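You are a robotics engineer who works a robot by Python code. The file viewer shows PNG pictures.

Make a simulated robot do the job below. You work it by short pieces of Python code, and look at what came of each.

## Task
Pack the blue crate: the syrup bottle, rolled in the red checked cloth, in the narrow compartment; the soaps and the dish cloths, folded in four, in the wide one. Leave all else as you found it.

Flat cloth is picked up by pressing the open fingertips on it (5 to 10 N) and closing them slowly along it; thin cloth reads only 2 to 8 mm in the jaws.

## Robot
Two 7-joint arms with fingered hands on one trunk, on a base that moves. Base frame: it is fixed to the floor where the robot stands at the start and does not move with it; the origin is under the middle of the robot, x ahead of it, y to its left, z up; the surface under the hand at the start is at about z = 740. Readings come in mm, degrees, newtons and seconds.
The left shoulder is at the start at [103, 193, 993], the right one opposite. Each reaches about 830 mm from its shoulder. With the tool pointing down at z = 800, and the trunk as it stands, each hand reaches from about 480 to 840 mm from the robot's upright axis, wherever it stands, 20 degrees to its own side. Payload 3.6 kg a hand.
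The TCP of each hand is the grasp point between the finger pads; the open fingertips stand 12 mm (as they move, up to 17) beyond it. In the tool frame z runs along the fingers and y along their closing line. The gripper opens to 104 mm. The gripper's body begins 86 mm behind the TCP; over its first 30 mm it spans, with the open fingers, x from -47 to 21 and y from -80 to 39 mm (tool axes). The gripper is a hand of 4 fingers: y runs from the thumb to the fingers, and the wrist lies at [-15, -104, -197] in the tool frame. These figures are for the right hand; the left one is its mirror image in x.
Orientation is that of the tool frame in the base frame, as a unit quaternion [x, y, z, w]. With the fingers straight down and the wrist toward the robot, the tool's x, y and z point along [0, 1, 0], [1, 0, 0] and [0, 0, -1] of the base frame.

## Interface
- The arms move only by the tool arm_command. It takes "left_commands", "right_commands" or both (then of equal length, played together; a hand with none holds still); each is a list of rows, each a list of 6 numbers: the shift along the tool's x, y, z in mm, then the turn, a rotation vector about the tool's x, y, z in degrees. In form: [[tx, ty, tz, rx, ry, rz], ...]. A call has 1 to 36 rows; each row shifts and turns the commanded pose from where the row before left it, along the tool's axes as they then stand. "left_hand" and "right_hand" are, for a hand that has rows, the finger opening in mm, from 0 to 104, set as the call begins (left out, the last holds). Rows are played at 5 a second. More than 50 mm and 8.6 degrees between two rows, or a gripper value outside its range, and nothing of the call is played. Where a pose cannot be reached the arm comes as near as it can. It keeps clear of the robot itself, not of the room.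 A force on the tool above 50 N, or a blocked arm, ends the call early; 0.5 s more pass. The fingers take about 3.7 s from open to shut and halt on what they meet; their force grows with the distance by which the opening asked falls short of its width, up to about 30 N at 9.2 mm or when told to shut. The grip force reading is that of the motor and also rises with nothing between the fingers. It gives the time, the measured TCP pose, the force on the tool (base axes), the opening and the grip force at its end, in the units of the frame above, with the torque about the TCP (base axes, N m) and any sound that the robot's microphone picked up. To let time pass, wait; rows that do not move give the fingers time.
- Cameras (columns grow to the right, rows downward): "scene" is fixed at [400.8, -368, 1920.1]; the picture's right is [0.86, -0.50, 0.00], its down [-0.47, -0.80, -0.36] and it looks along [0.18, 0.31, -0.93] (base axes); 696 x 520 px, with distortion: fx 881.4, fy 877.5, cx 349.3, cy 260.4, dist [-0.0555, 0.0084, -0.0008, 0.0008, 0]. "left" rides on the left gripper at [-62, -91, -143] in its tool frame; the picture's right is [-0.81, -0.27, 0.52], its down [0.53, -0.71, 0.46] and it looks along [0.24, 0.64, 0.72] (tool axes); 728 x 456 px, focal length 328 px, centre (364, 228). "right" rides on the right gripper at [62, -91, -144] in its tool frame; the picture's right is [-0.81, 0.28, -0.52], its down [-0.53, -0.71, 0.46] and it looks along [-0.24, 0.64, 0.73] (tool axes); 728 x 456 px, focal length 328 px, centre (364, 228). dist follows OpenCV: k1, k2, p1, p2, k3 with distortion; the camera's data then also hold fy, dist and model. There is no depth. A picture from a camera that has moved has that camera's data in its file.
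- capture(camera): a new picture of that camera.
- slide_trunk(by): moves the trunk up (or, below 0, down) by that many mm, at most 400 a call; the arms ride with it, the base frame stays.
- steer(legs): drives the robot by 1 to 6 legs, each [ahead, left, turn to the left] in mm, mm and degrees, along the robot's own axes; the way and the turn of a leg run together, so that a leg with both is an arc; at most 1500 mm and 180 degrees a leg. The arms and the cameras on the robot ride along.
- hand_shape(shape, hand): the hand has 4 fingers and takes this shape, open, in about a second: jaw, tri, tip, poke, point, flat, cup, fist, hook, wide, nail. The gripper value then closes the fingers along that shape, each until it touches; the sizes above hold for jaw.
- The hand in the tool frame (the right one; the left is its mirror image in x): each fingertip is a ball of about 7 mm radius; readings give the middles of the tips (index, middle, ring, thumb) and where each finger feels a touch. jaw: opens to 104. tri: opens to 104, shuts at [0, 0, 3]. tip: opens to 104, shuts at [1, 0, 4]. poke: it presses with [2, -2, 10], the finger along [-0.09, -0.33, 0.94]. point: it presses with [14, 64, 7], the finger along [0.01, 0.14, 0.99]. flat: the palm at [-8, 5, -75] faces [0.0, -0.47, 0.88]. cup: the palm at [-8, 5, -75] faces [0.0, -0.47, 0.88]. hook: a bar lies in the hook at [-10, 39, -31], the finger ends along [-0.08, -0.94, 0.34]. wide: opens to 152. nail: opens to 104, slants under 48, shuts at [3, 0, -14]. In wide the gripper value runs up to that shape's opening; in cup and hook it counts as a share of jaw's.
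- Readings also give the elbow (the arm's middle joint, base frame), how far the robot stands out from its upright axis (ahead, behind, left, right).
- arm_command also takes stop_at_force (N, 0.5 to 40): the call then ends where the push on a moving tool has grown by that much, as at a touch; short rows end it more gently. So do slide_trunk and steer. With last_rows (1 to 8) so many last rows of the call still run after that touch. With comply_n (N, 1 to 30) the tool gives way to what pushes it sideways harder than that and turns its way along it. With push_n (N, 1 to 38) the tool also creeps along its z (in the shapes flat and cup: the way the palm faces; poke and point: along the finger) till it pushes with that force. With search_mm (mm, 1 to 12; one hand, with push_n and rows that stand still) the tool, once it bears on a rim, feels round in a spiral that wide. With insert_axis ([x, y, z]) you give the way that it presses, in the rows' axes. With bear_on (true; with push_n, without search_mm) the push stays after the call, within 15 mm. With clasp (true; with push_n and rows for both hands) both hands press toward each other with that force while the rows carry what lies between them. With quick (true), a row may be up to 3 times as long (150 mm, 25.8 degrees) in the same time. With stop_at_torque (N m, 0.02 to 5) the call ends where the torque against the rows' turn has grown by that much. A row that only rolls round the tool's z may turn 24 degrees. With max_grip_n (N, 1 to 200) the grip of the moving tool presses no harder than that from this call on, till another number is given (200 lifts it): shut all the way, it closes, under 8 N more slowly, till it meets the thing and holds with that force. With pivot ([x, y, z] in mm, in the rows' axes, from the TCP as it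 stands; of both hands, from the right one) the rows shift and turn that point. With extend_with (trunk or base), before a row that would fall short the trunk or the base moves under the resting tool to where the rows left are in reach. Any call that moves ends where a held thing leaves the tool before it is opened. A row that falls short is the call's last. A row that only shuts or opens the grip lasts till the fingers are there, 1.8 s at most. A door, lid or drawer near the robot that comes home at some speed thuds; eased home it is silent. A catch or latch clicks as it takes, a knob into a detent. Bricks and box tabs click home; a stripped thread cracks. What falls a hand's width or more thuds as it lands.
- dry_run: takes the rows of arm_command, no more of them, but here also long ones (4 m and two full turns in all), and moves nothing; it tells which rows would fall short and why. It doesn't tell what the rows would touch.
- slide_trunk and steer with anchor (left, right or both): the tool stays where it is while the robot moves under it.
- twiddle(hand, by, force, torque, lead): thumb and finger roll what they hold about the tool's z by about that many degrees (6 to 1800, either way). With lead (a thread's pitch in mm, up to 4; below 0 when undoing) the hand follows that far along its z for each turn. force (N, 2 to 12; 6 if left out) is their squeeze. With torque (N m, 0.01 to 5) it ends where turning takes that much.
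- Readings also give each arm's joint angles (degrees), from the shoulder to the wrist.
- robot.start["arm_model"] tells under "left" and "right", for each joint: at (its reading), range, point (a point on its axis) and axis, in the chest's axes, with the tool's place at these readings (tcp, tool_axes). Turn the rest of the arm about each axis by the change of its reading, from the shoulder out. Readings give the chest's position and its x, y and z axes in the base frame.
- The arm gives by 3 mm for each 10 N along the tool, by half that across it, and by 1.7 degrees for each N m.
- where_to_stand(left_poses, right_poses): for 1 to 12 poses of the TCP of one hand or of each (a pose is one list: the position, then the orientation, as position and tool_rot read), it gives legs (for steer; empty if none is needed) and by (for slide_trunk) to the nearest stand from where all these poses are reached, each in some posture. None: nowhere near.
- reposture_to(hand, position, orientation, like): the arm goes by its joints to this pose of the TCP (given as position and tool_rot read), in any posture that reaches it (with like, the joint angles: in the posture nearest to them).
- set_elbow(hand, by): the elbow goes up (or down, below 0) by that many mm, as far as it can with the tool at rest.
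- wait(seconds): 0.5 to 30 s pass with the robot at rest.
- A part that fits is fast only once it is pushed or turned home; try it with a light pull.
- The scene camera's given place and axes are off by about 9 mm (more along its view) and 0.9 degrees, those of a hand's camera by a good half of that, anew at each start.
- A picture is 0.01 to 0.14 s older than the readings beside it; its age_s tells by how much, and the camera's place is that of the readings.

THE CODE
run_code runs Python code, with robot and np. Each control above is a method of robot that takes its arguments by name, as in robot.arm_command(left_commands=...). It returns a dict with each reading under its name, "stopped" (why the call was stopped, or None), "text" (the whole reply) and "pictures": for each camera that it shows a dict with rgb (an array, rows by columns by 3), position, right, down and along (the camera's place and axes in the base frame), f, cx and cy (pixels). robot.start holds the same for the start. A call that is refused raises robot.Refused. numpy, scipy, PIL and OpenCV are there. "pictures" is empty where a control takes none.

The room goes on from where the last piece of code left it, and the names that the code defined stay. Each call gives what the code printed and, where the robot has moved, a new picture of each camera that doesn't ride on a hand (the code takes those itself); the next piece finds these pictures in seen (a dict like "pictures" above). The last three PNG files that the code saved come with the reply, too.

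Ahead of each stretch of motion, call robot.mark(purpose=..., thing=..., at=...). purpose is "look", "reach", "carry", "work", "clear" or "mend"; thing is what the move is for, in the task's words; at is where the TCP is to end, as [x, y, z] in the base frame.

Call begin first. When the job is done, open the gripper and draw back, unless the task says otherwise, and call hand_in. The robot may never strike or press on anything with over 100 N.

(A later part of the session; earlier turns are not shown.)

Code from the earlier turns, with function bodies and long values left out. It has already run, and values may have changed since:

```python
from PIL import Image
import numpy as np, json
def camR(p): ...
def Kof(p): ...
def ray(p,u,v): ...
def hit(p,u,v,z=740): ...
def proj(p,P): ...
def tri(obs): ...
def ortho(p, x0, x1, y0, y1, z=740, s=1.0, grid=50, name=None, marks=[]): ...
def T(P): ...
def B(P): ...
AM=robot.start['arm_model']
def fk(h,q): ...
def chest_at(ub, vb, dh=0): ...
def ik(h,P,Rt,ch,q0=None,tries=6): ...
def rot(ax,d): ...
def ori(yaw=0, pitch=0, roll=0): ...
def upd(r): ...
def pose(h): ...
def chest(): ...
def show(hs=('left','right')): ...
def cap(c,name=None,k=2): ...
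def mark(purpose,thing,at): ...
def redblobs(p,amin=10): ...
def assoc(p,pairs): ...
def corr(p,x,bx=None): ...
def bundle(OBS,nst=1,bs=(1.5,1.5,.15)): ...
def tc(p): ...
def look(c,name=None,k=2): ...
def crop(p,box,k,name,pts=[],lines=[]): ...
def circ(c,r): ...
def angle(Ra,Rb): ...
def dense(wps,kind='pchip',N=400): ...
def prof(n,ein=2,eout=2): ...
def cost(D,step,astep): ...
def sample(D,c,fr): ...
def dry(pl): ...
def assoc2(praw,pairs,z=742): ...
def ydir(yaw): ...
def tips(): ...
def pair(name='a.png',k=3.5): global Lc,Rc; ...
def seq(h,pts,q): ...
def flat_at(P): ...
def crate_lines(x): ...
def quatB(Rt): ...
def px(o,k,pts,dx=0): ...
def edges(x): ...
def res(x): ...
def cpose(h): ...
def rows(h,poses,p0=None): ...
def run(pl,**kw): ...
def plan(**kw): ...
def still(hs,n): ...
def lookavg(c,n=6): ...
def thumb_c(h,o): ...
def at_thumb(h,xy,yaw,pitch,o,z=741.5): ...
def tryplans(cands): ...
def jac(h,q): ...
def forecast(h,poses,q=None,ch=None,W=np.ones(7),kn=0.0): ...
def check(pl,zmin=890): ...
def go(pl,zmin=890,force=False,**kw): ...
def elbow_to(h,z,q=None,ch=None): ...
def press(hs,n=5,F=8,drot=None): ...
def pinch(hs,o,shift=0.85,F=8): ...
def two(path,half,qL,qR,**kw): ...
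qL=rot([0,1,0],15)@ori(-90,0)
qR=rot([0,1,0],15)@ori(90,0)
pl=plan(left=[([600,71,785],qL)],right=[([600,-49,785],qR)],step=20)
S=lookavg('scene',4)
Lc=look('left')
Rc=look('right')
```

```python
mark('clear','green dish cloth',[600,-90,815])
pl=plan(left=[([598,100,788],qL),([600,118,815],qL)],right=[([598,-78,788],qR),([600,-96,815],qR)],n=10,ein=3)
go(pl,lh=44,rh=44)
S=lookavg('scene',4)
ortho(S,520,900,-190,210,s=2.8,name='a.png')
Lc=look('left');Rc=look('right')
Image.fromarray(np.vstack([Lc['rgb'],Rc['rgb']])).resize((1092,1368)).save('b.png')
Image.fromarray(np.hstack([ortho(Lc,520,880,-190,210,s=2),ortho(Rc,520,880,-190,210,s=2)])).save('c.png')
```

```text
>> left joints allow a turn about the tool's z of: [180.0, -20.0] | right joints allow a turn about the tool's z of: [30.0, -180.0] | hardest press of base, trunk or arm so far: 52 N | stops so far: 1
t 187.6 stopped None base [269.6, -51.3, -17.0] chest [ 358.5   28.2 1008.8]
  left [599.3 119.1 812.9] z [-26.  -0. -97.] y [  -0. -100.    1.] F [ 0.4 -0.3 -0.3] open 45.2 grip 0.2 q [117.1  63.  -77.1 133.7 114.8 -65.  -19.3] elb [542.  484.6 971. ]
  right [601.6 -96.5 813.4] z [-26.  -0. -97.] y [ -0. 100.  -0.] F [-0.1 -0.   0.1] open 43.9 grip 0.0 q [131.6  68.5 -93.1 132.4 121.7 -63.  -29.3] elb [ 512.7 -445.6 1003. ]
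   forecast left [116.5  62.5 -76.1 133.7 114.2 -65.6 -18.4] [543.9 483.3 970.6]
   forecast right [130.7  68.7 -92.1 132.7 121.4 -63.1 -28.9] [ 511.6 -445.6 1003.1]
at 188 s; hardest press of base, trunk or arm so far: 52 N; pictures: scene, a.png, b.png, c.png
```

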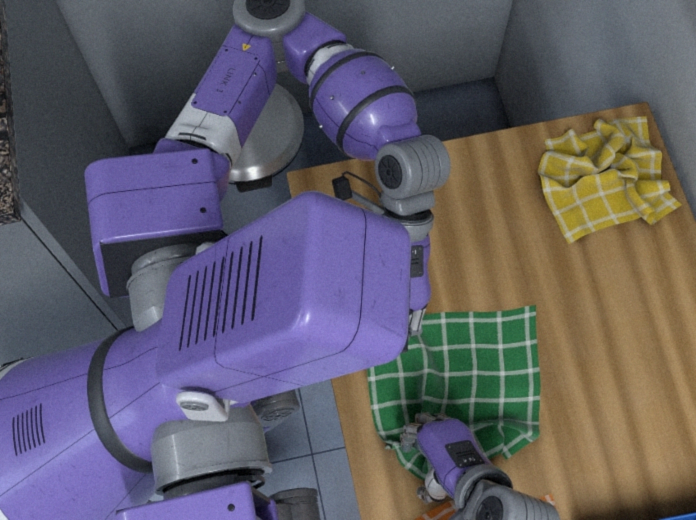

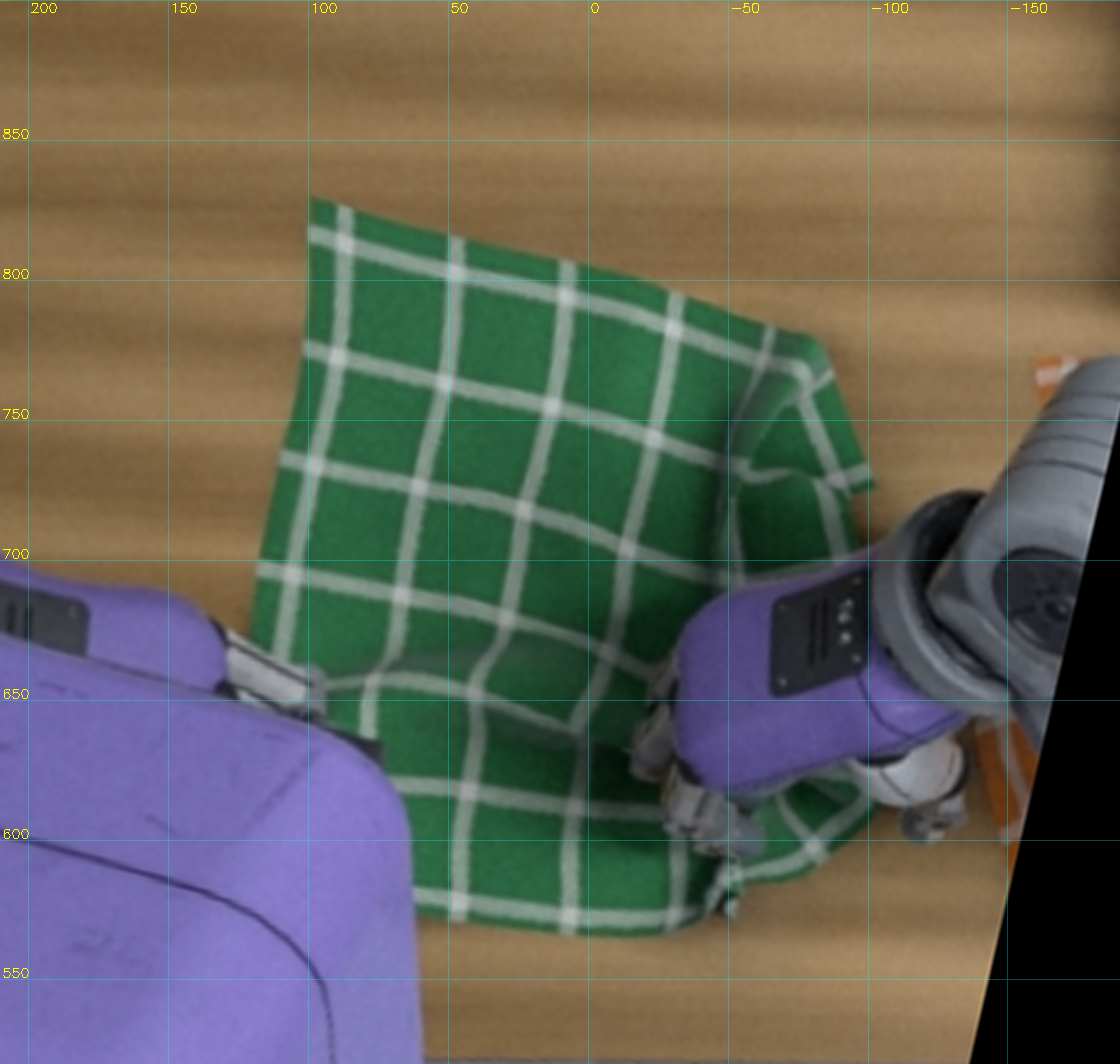

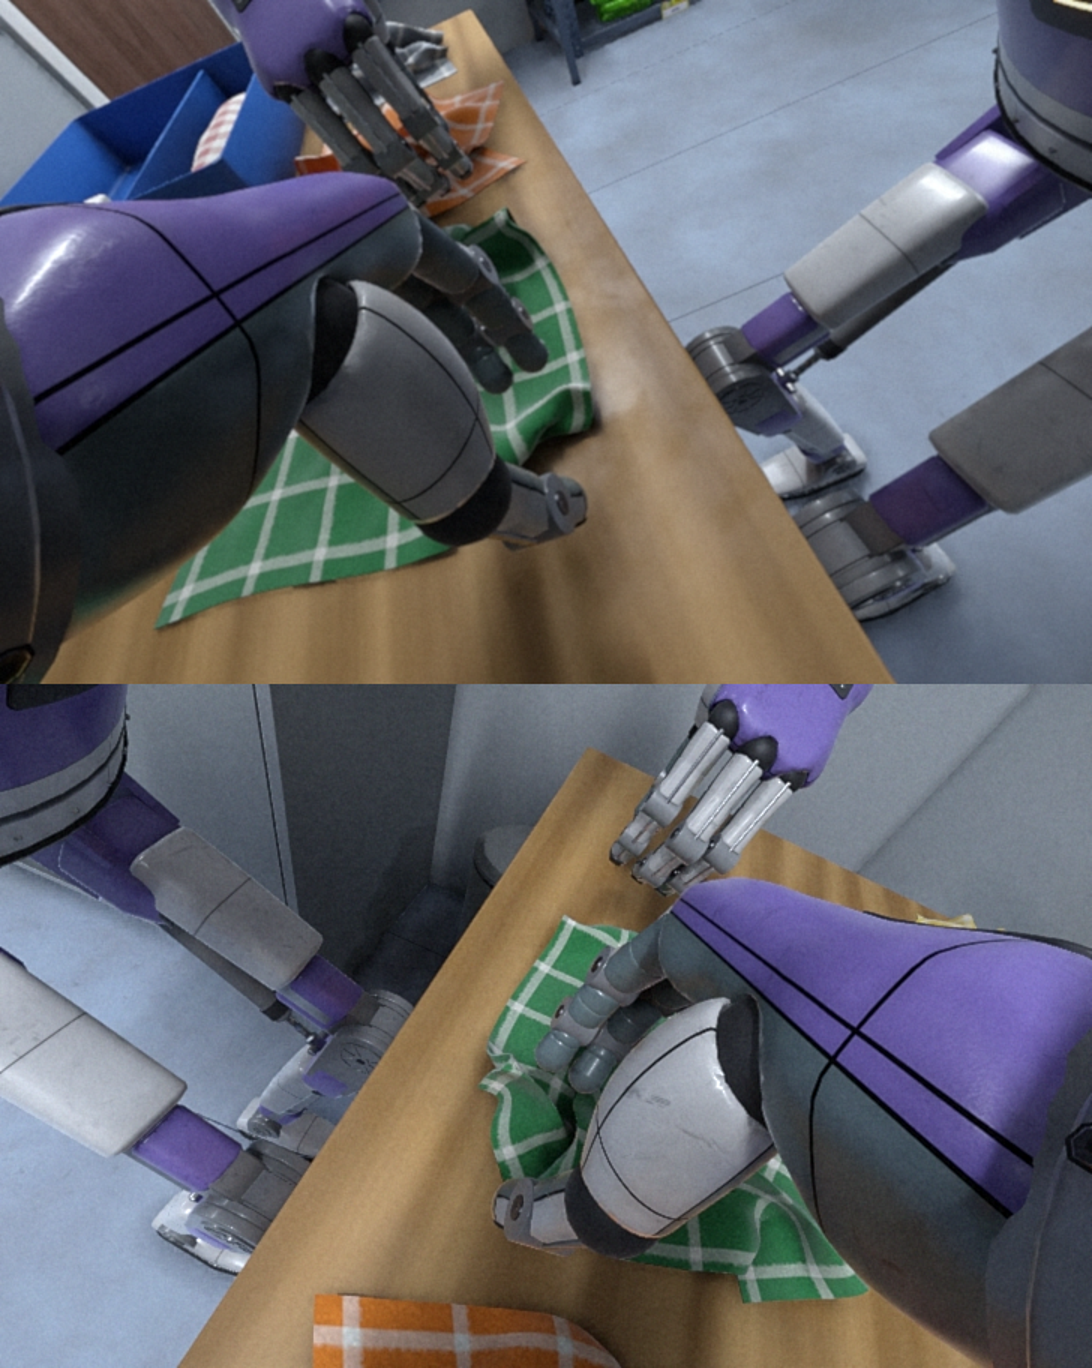

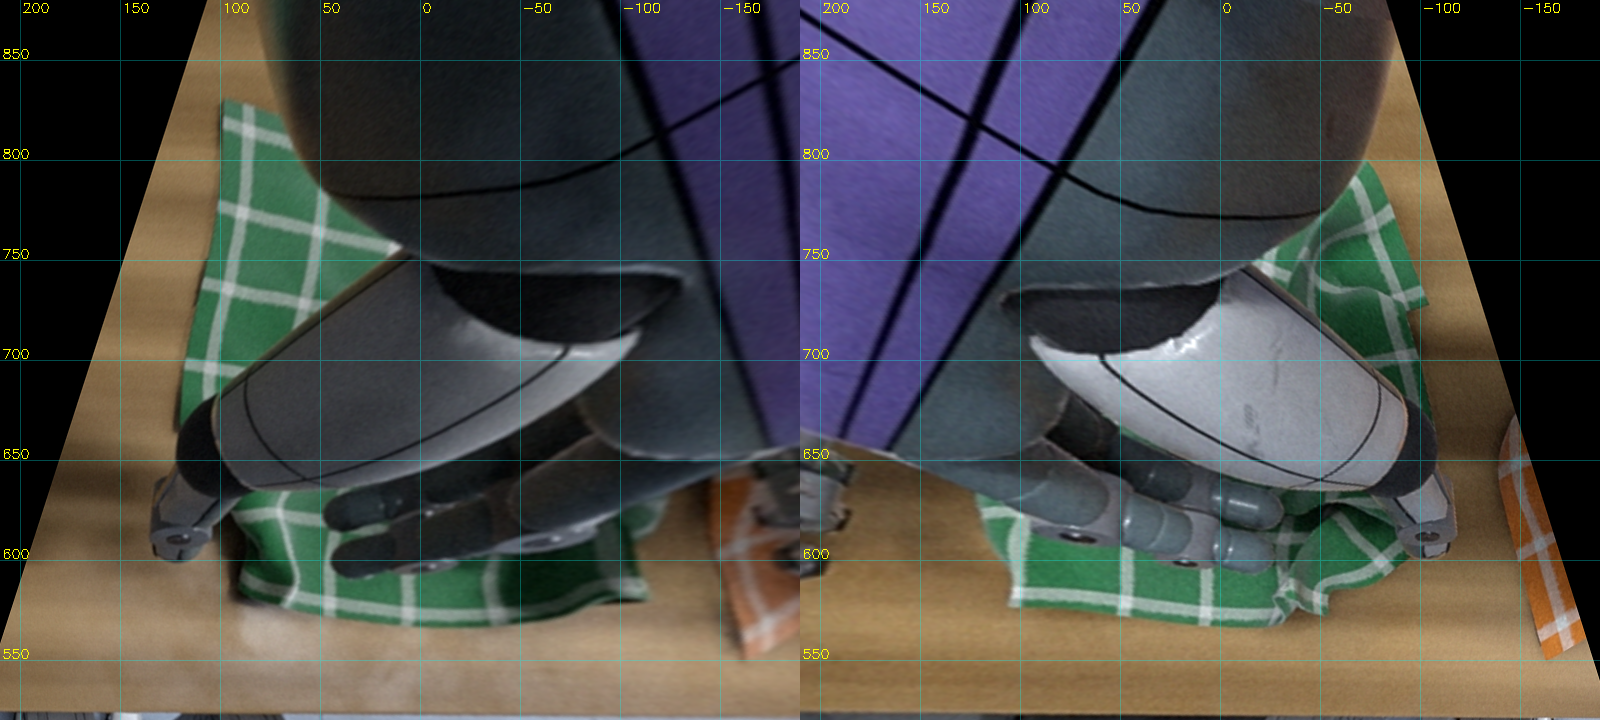

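```python
Rc=lookavg('right',4);Lc=lookavg('left',4)
crop(Rc,(300,130,600,430),4,'a.png');crop(Lc,(220,110,440,400),4,'b.png');
crop(S,(350,290,560,500),5,'c.png');
```

```text
at 188 s; hardest press of base, trunk or arm so far: 52 N; pictures: a.png, b.png, c.png
```

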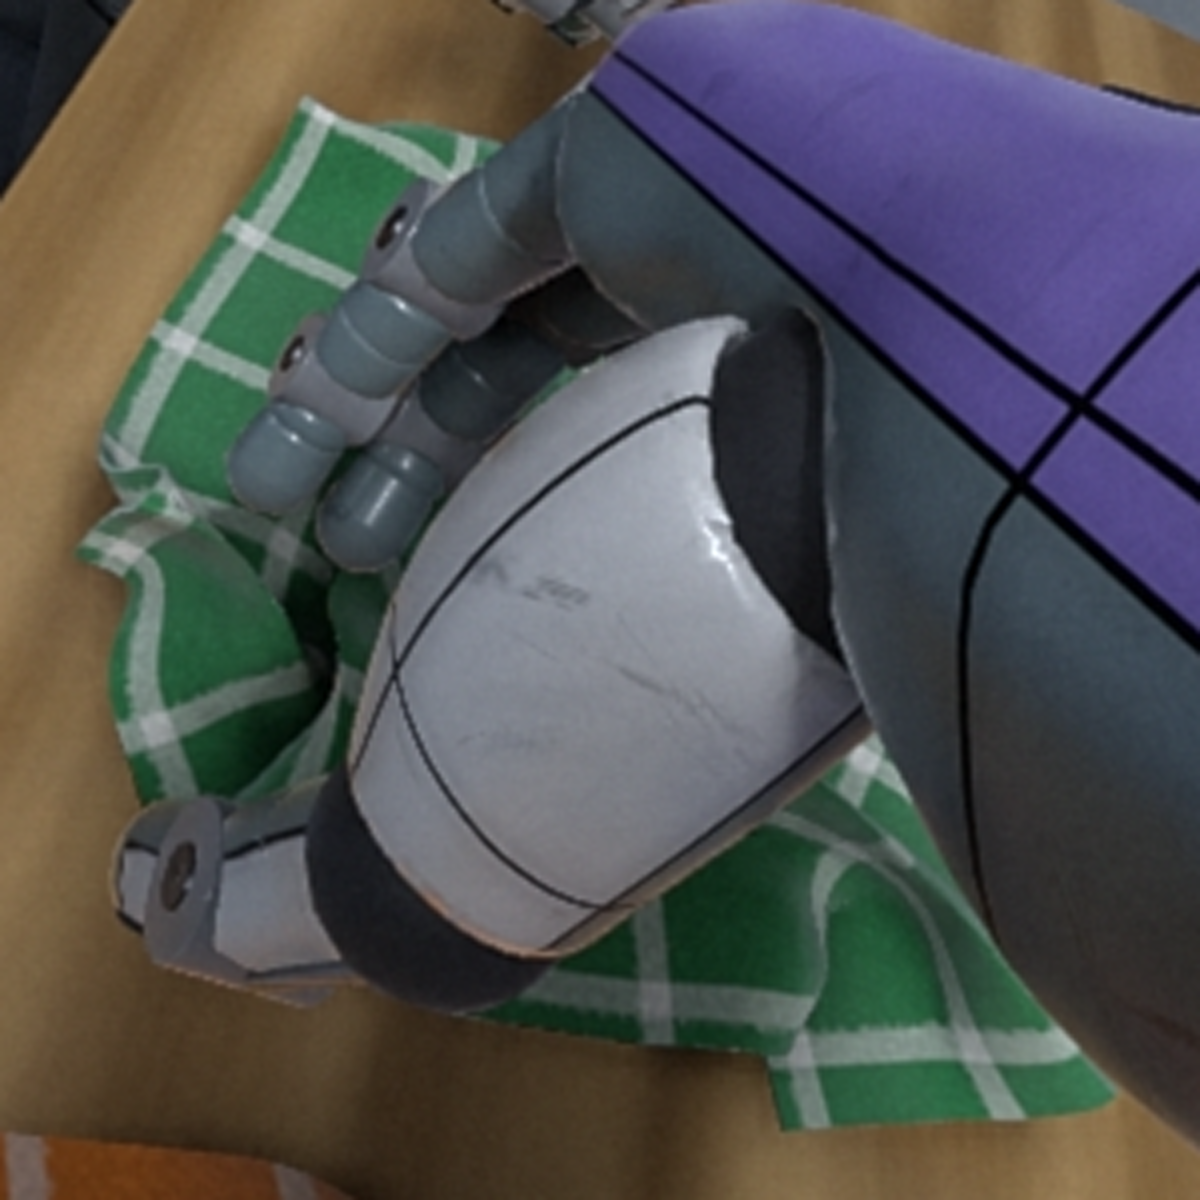

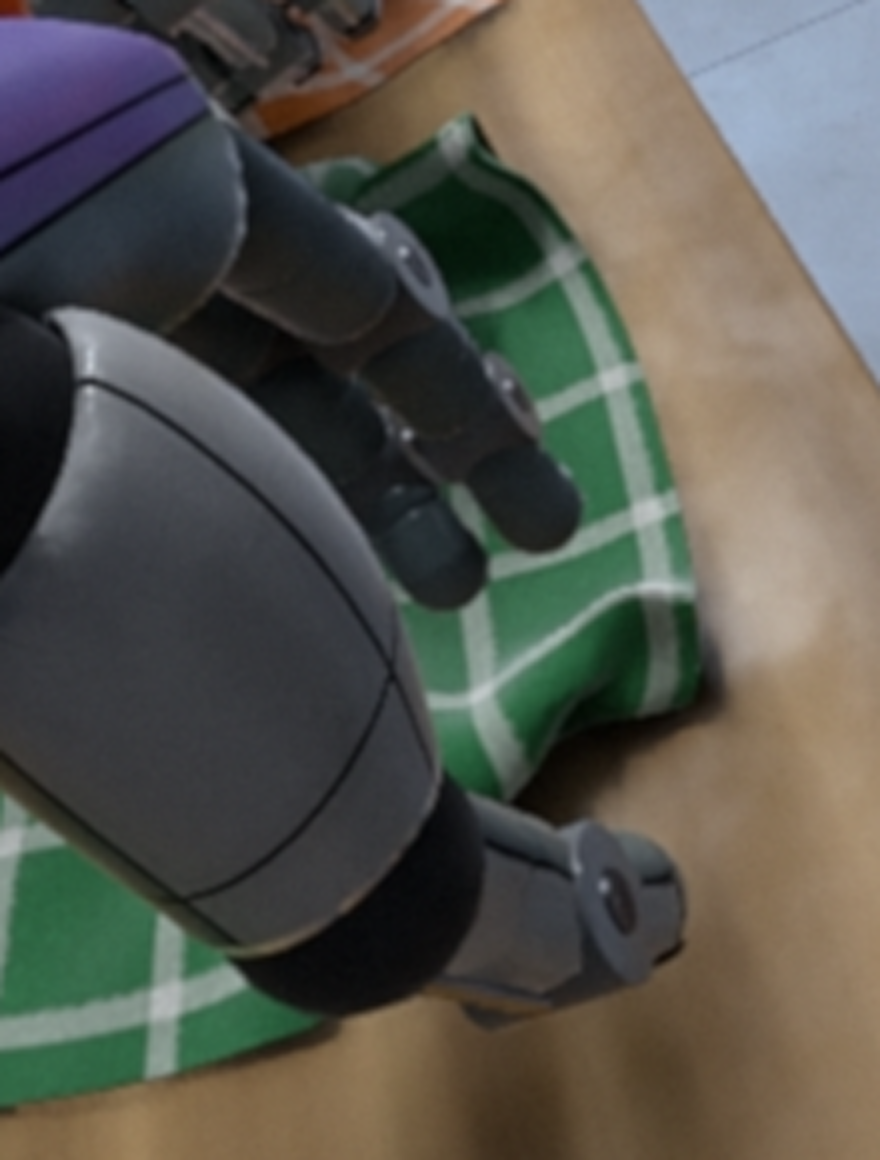

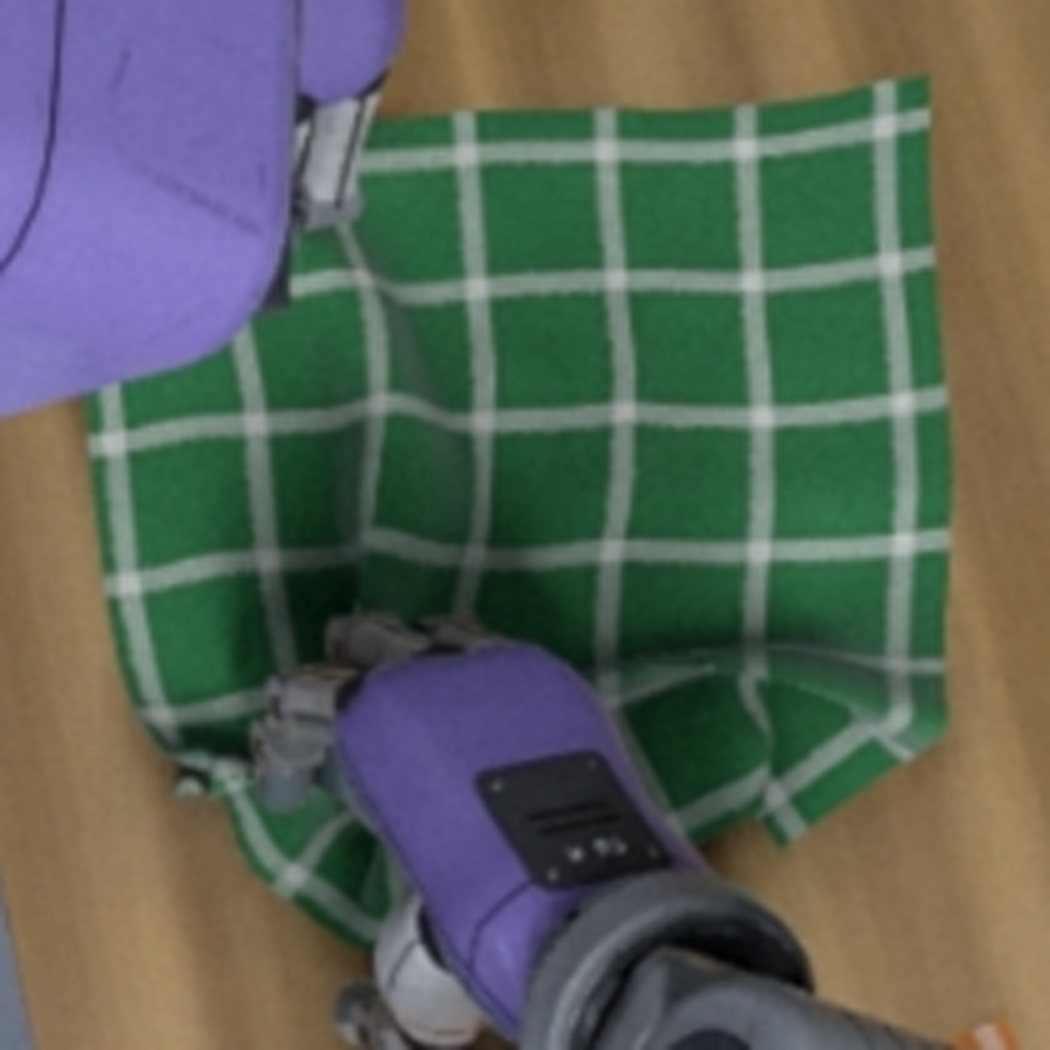

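```python
PL,QL=at_thumb('left',(812,86),-90,27,44,z=747); PR,QR=at_thumb('right',(743,-81),90,27,44,z=750)
print(PL,PR)
up=np.array([0,0,1.])
mark('reach','green dish cloth',PR)
pl=plan(left=[(PL+[-25,5,38],QL),(PL,QL)],right=[(PR+[-12,-3,38],QR),(PR,QR)],step=35,eout=3)
go(pl)
S=lookavg('scene',3)
ortho(S,520,900,-190,210,s=2.8,name='a.png')
Lc=look('left');Rc=look('right')
Image.fromarray(np.vstack([Lc['rgb'],Rc['rgb']])).resize((1092,1368)).save('b.png')
```

```text
[815.5  61.4 772.5] [746.3 -56.4 775.5]
>> left joints allow a turn about the tool's z of: [130.0, -30.0] | right joints allow a turn about the tool's z of: [30.0, -140.0] | hardest press of base, trunk or arm so far: 52 N | stops so far: 1
t 190.0 stopped None base [269.5, -51.3, -17.0] chest [ 358.4   28.1 1009.3]
  left [814.1  61.2 770. ] z [ -1. -46. -89.] y [ -0. -89.  46.] F [-0.2  0.4 -0.7] open 45.2 grip 0.1 q [101.2  43.9 -68.3  89.6 126.9 -54.6 -66.5] elb [598.5 416.2 897. ]
  right [747.2 -56.4 773.3] z [  0.  45. -89.] y [-1. 89. 45.] F [0.2 0.1 0.4] open 43.9 grip 0.0 q [111.   60.4 -85.5 106.1 139.4 -46.1 -74.4] elb [ 544.3 -422.3  946. ]
   forecast left [102.   44.2 -68.8  90.1 126.9 -54.  -66. ] [598.8 417.5 899.1]
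   forecast right [111.7  60.8 -86.2 106.5 140.3 -45.7 -74.5] [ 542.8 -423.5  948.1]
at 190 s; hardest press of base, trunk or arm so far: 52 N; pictures: scene, a.png, b.png
```

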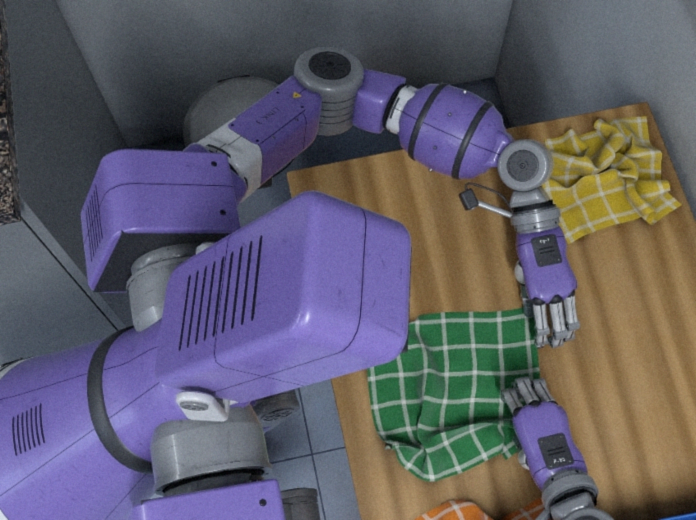

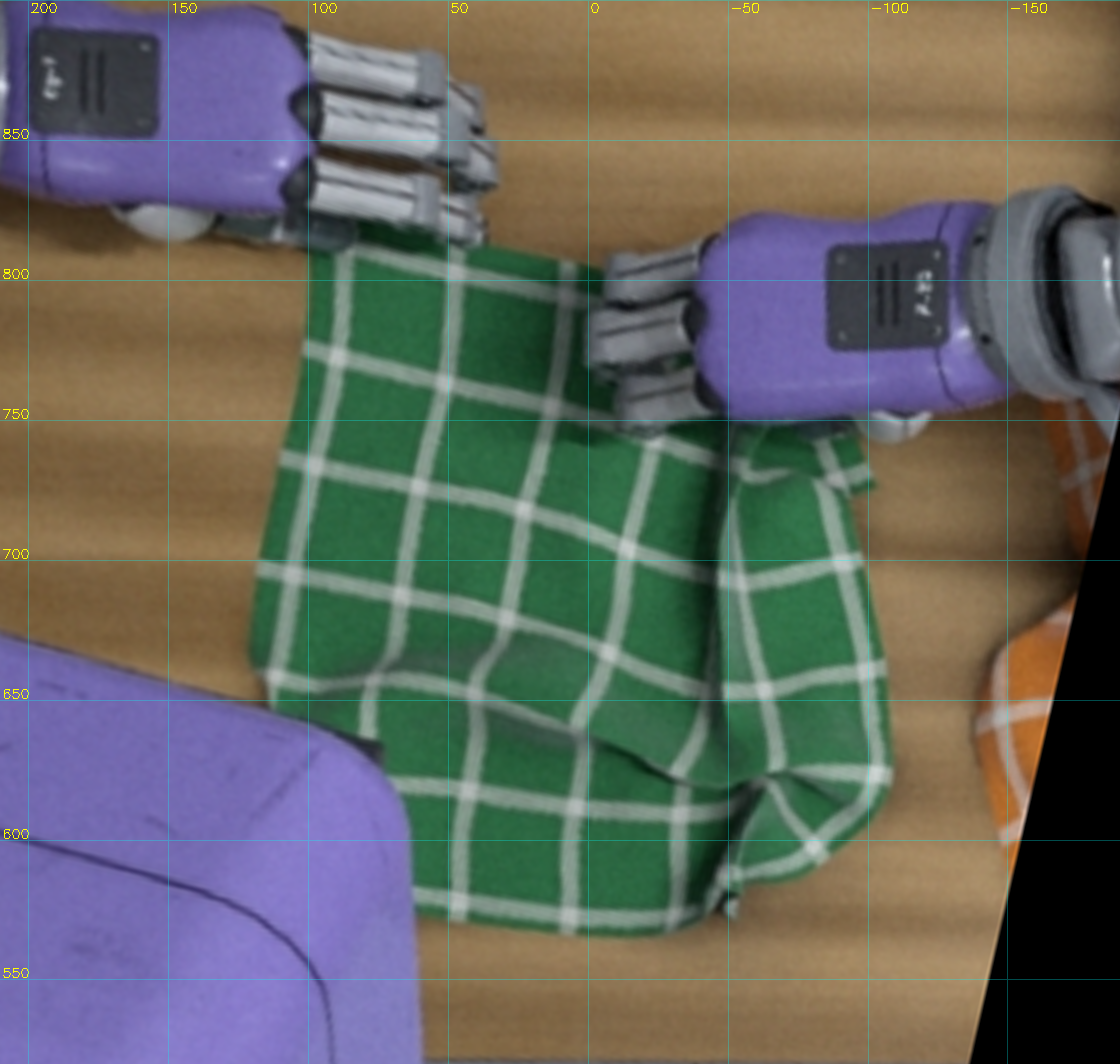

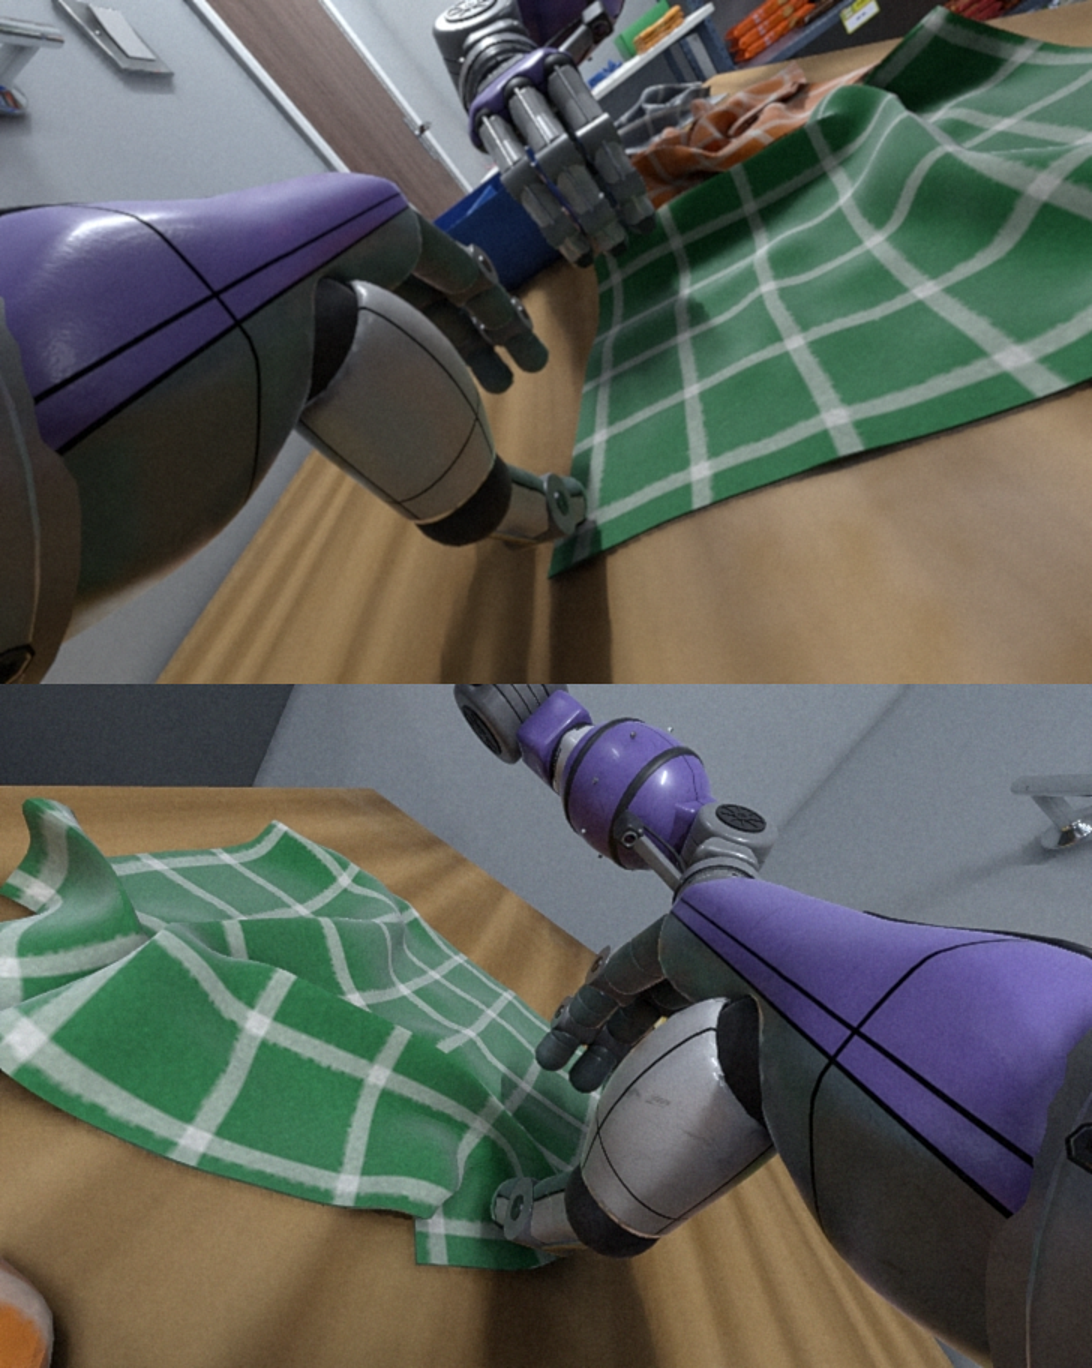

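```python
def thumb_path(h,pts,yaw,pitch=27,o=44):
    # path of thumb contact from where the tool stands now, same height
    P0,Q0=cpose(h); c0=P0+Q0@thumb_c(h,o); out=[]
    yaws=yaw if hasattr(yaw,'__len__') else [yaw]*len(pts)
    for p,y in zip(pts,yaws):
        out.append(at_thumb(h,p,y,pitch,o,z=c0[2]))
    return out
def thumb_now(h,o=44):
    P0,Q0=pose(h); return P0+Q0@thumb_c(h,o)
pl=plan(left=thumb_path('left',[(845,104),(900,126)],-90),right=thumb_path('right',[(800,-105),(900,-100)],90),step=20)
print(check(pl,860))
mark('work','green dish cloth',pl['right'][-1][0])
press(['left','right'],n=4,F=4)
print(thumb_now('left'),thumb_now('right'))
```

```text
{'left': (array([107.2,  32.2, -65.9,  57. , 130.7, -71.2, -79.8]), array([640.2, 362.9, 908.7]), array([918.6, 283.9, 900.7])), 'right': (array([114.8,  35. , -81.7,  54. , 145.4, -70.8, -87.3]), array([ 638.1, -321.2,  938.3]), array([ 918.4, -258.1,  903.8]))}
t 191.2 stopped None base [269.6, -51.3, -17.0] chest [ 358.2   28.2 1009.4]
  left [814.5  58.5 765.5] z [ -1. -46. -89.] y [ -0. -89.  46.] F [-0.2  1.2  2.9] open 44.8 grip 0.1 q [100.8  43.4 -68.4  89.3 126.4 -54.3 -66.6] elb [599.1 414.2 894. ]
  right [747.3 -54.3 767.7] z [  0.  45. -89.] y [-1. 89. 45.] F [ 0.3 -0.   0.1] open 43.9 grip 0.0 q [110.3  59.9 -85.5 105.8 139.  -45.7 -74.7] elb [ 544.9 -421.1  944. ]
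[811.   83.1 740. ] [744.2 -79.1 742.4]
at 191 s; hardest press of base, trunk or arm so far: 52 N; pictures: scene
```

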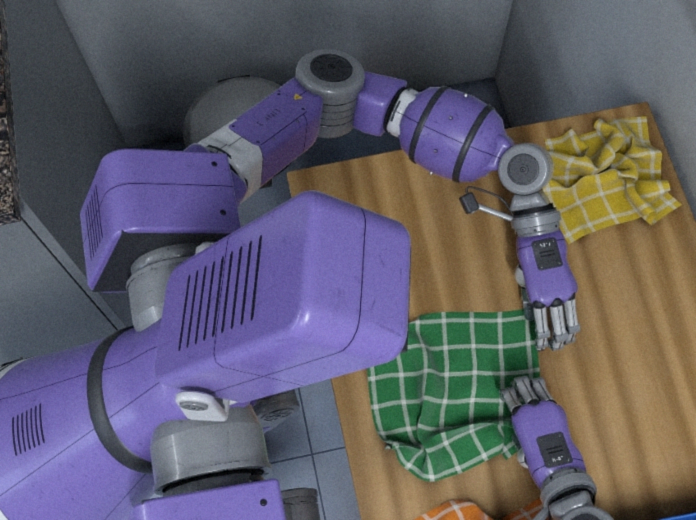

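```python
pl=plan(left=thumb_path('left',[(845,102),(900,124)],-90),right=thumb_path('right',[(800,-103),(900,-100)],90),step=20)
s_=still(['left','right'],3); pl={h:s_[h]+pl[h] for h in pl}
go(pl,zmin=860,push_n=4)
print(thumb_now('left'),thumb_now('right'))
S=lookavg('scene',3)
ortho(S,560,980,-190,210,s=2.6,name='a.png')
Lc=look('left');Rc=look('right')
Image.fromarray(np.vstack([Lc['rgb'],Rc['rgb']])).resize((1092,1368)).save('b.png')
```

```text
>> left_touch: [-, -, -, [-5.5, -33.3, 12.2]] | left joints allow a turn about the tool's z of: [30.0, -50.0] | right joints allow a turn about the tool's z of: [60.0, -20.0] | hardest press of base, trunk or arm so far: 52 N | stops so far: 1
t 194.5 stopped None base [269.5, -51.3, -17.0] chest [ 356.9   28.  1009.5]
  left [901.7  95.1 765.8] z [  0. -45. -89.] y [  0. -89.  45.] F [-2.6 -1.5  9.8] open 45.2 grip 0.0 q [105.4  31.4 -63.8  57.3 128.5 -70.9 -79.4] elb [639.8 359.8 901. ]
  right [902.4 -73.  767.8] z [  0.  45. -89.] y [ 1. 89. 45.] F [-1.5  0.3  6.4] open 46.5 grip 0.0 q [111.8  34.1 -76.9  53.5 141.2 -71.5 -86.1] elb [ 637.7 -317.4  926. ]
   forecast left [106.5  31.7 -65.8  56.3 130.5 -71.  -80.5] [640.2 360.4 905.4]
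   forecast right [113.9  34.5 -81.6  53.2 145.2 -70.9 -88.1] [ 638.1 -319.2  934.5]
[898.2 119.7 740.3] [898.8 -97.6 742.3]
at 195 s; hardest press of base, trunk or arm so far: 52 N; pictures: scene, a.png, b.png
```

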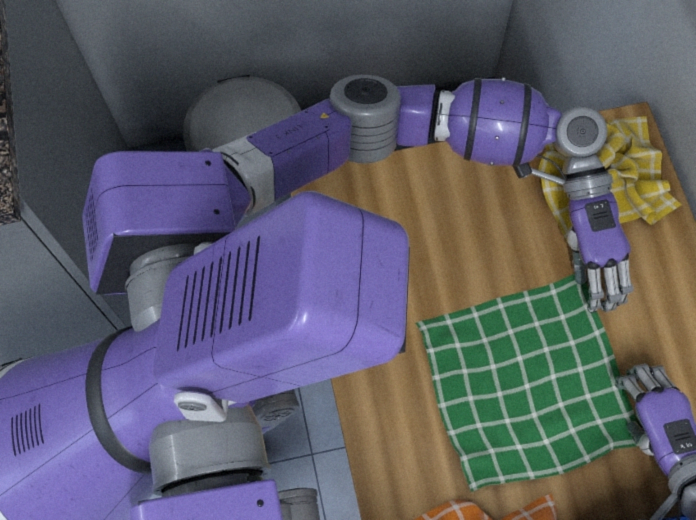

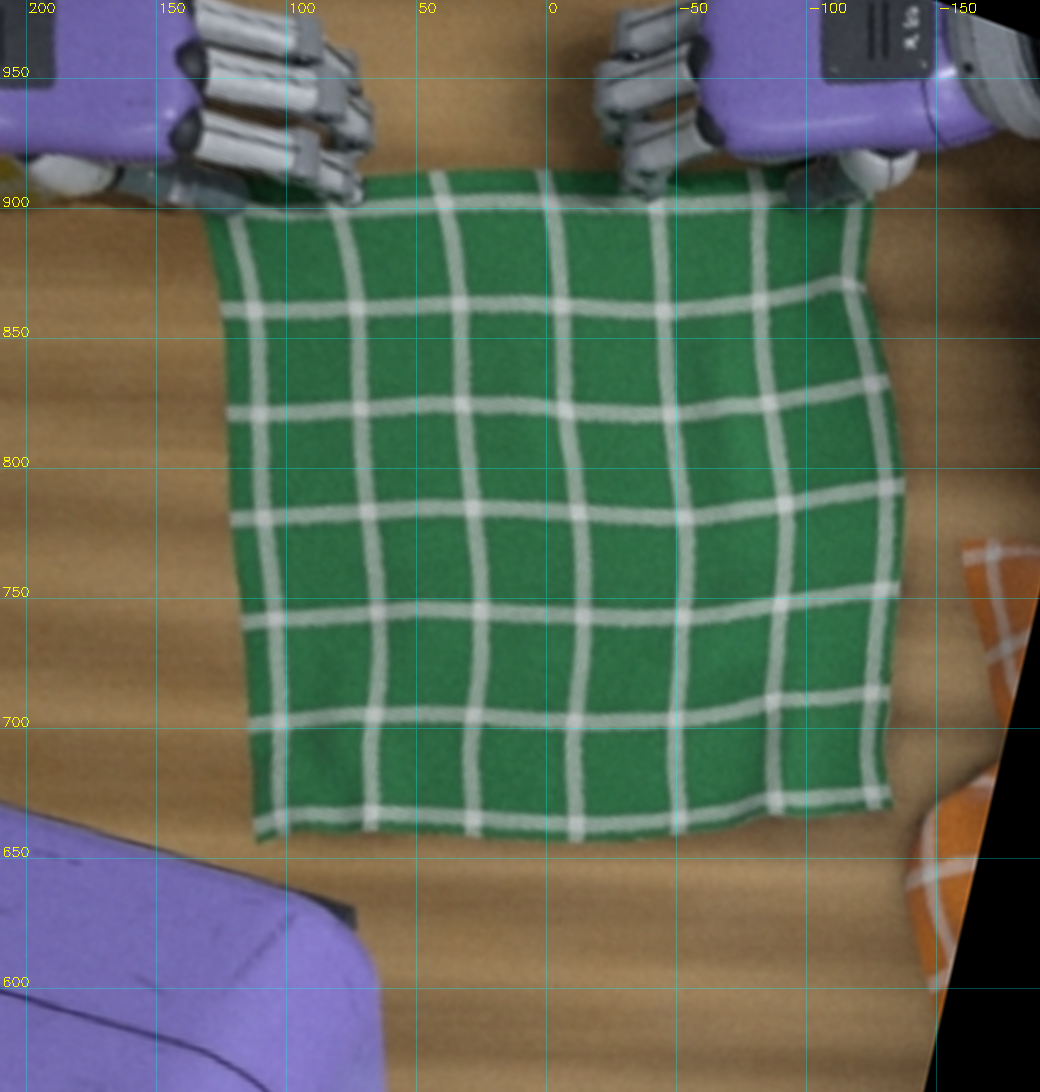

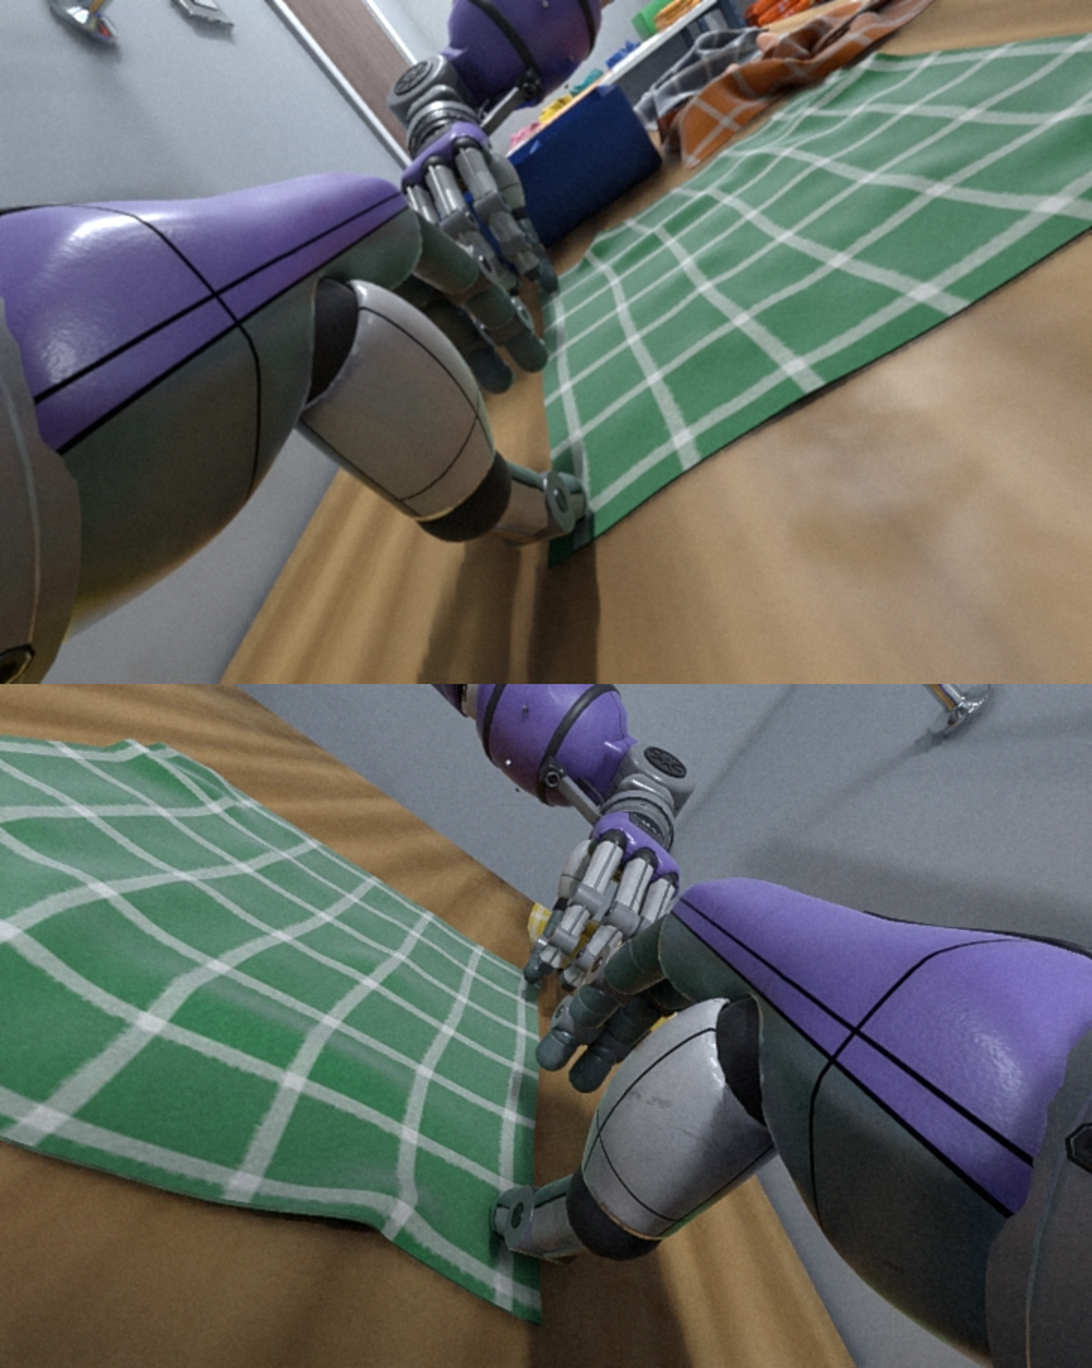

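```python
Q0=ori(0,-0.3)
PLm=np.array([785.5,82,758]);PRm=np.array([790.5,-98,758])
pL,qL_=cpose('left');pR,qR_=cpose('right')
pl=plan(left=[(pL+[-3,2,22],qL_),([825,100,800],ori(-30,8)),(PLm+[0,0,18],ori(-4,0)),(PLm,Q0)],
        right=[(pR+[-3,-2,22],qR_),([828,-112,800],ori(30,8)),(PRm+[0,0,18],ori(4,0)),(PRm,Q0)],step=35,astep=8,eout=3)
print(len(pl['left']),check(pl,860))
```

```text
15 {'left': (array([117.4,  36.9, -86.8, 123.8,  44.6, -89.8,  86.2]), array([637.5, 382.9, 949.7]), array([682.1,  96.9, 955.8])), 'right': (array([ 134.2,   48.7, -105.7,  126.6,   49.2,  -73.4,   86.7]), array([ 596.8, -381.9, 1013.7]), array([ 687. , -113. ,  955.8]))}
at 195 s; hardest press of base, trunk or arm so far: 52 N; pictures: none, as the robot has not moved
```

```python
mark('reach','green dish cloth',PRm)
go(pl,zmin=860); tips()
S=lookavg('scene',3)
ortho(S,560,980,-190,210,s=2.6,name='a.png')
Lc=look('left');Rc=look('right')
Image.fromarray(np.vstack([Lc['rgb'],Rc['rgb']])).resize((1092,1368)).save('b.png')
```

```text
>> left joints allow a turn about the tool's z of: [240.0, -120.0] | right joints allow a turn about the tool's z of: [100.0, -230.0] | hardest press of base, trunk or arm so far: 52 N | stops so far: 1
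t 198.0 stopped None base [269.6, -51.3, -17.0] chest [ 358.2   28.2 1010.5]
  left [787.1  83.4 752.7] z [  -0.   -0. -100.] y [100.  -0.  -0.] F [-0.   0.1  0.4] open 44.5 grip 0.1 q [115.8  37.2 -86.3 123.8  43.2 -89.4  85.5] elb [636.3 384.8 944. ]
  right [791.6 -98.6 753.7] z [  -1.    1. -100.] y [100.   0.  -1.] F [ 0.1 -0.1  0.1] open 43.7 grip 0.1 q [ 133.8   49.1 -106.3  126.5   48.5  -72.3   86.9] elb [ 597.1 -383.2 1013. ]
   forecast left [117.4  36.9 -86.8 123.8  44.6 -89.8  86.2] [637.5 382.9 949.7]
   forecast right [ 134.2   48.7 -105.7  126.6   49.2  -73.4   86.7] [ 596.8 -381.9 1013.7]
[[-6.4, 29.0, 4.5], [10.7, 28.9, 3.8], [26.9, 30.7, 1.2], [-1.0, -30.2, 2.5]] [[6.2, 28.3, 4.2], [-11.1, 29.1, 4.4], [-26.7, 28.6, -0.5], [0.4, -30.0, 3.0]]
at 198 s; hardest press of base, trunk or arm so far: 52 N; pictures: scene, a.png, b.png
```

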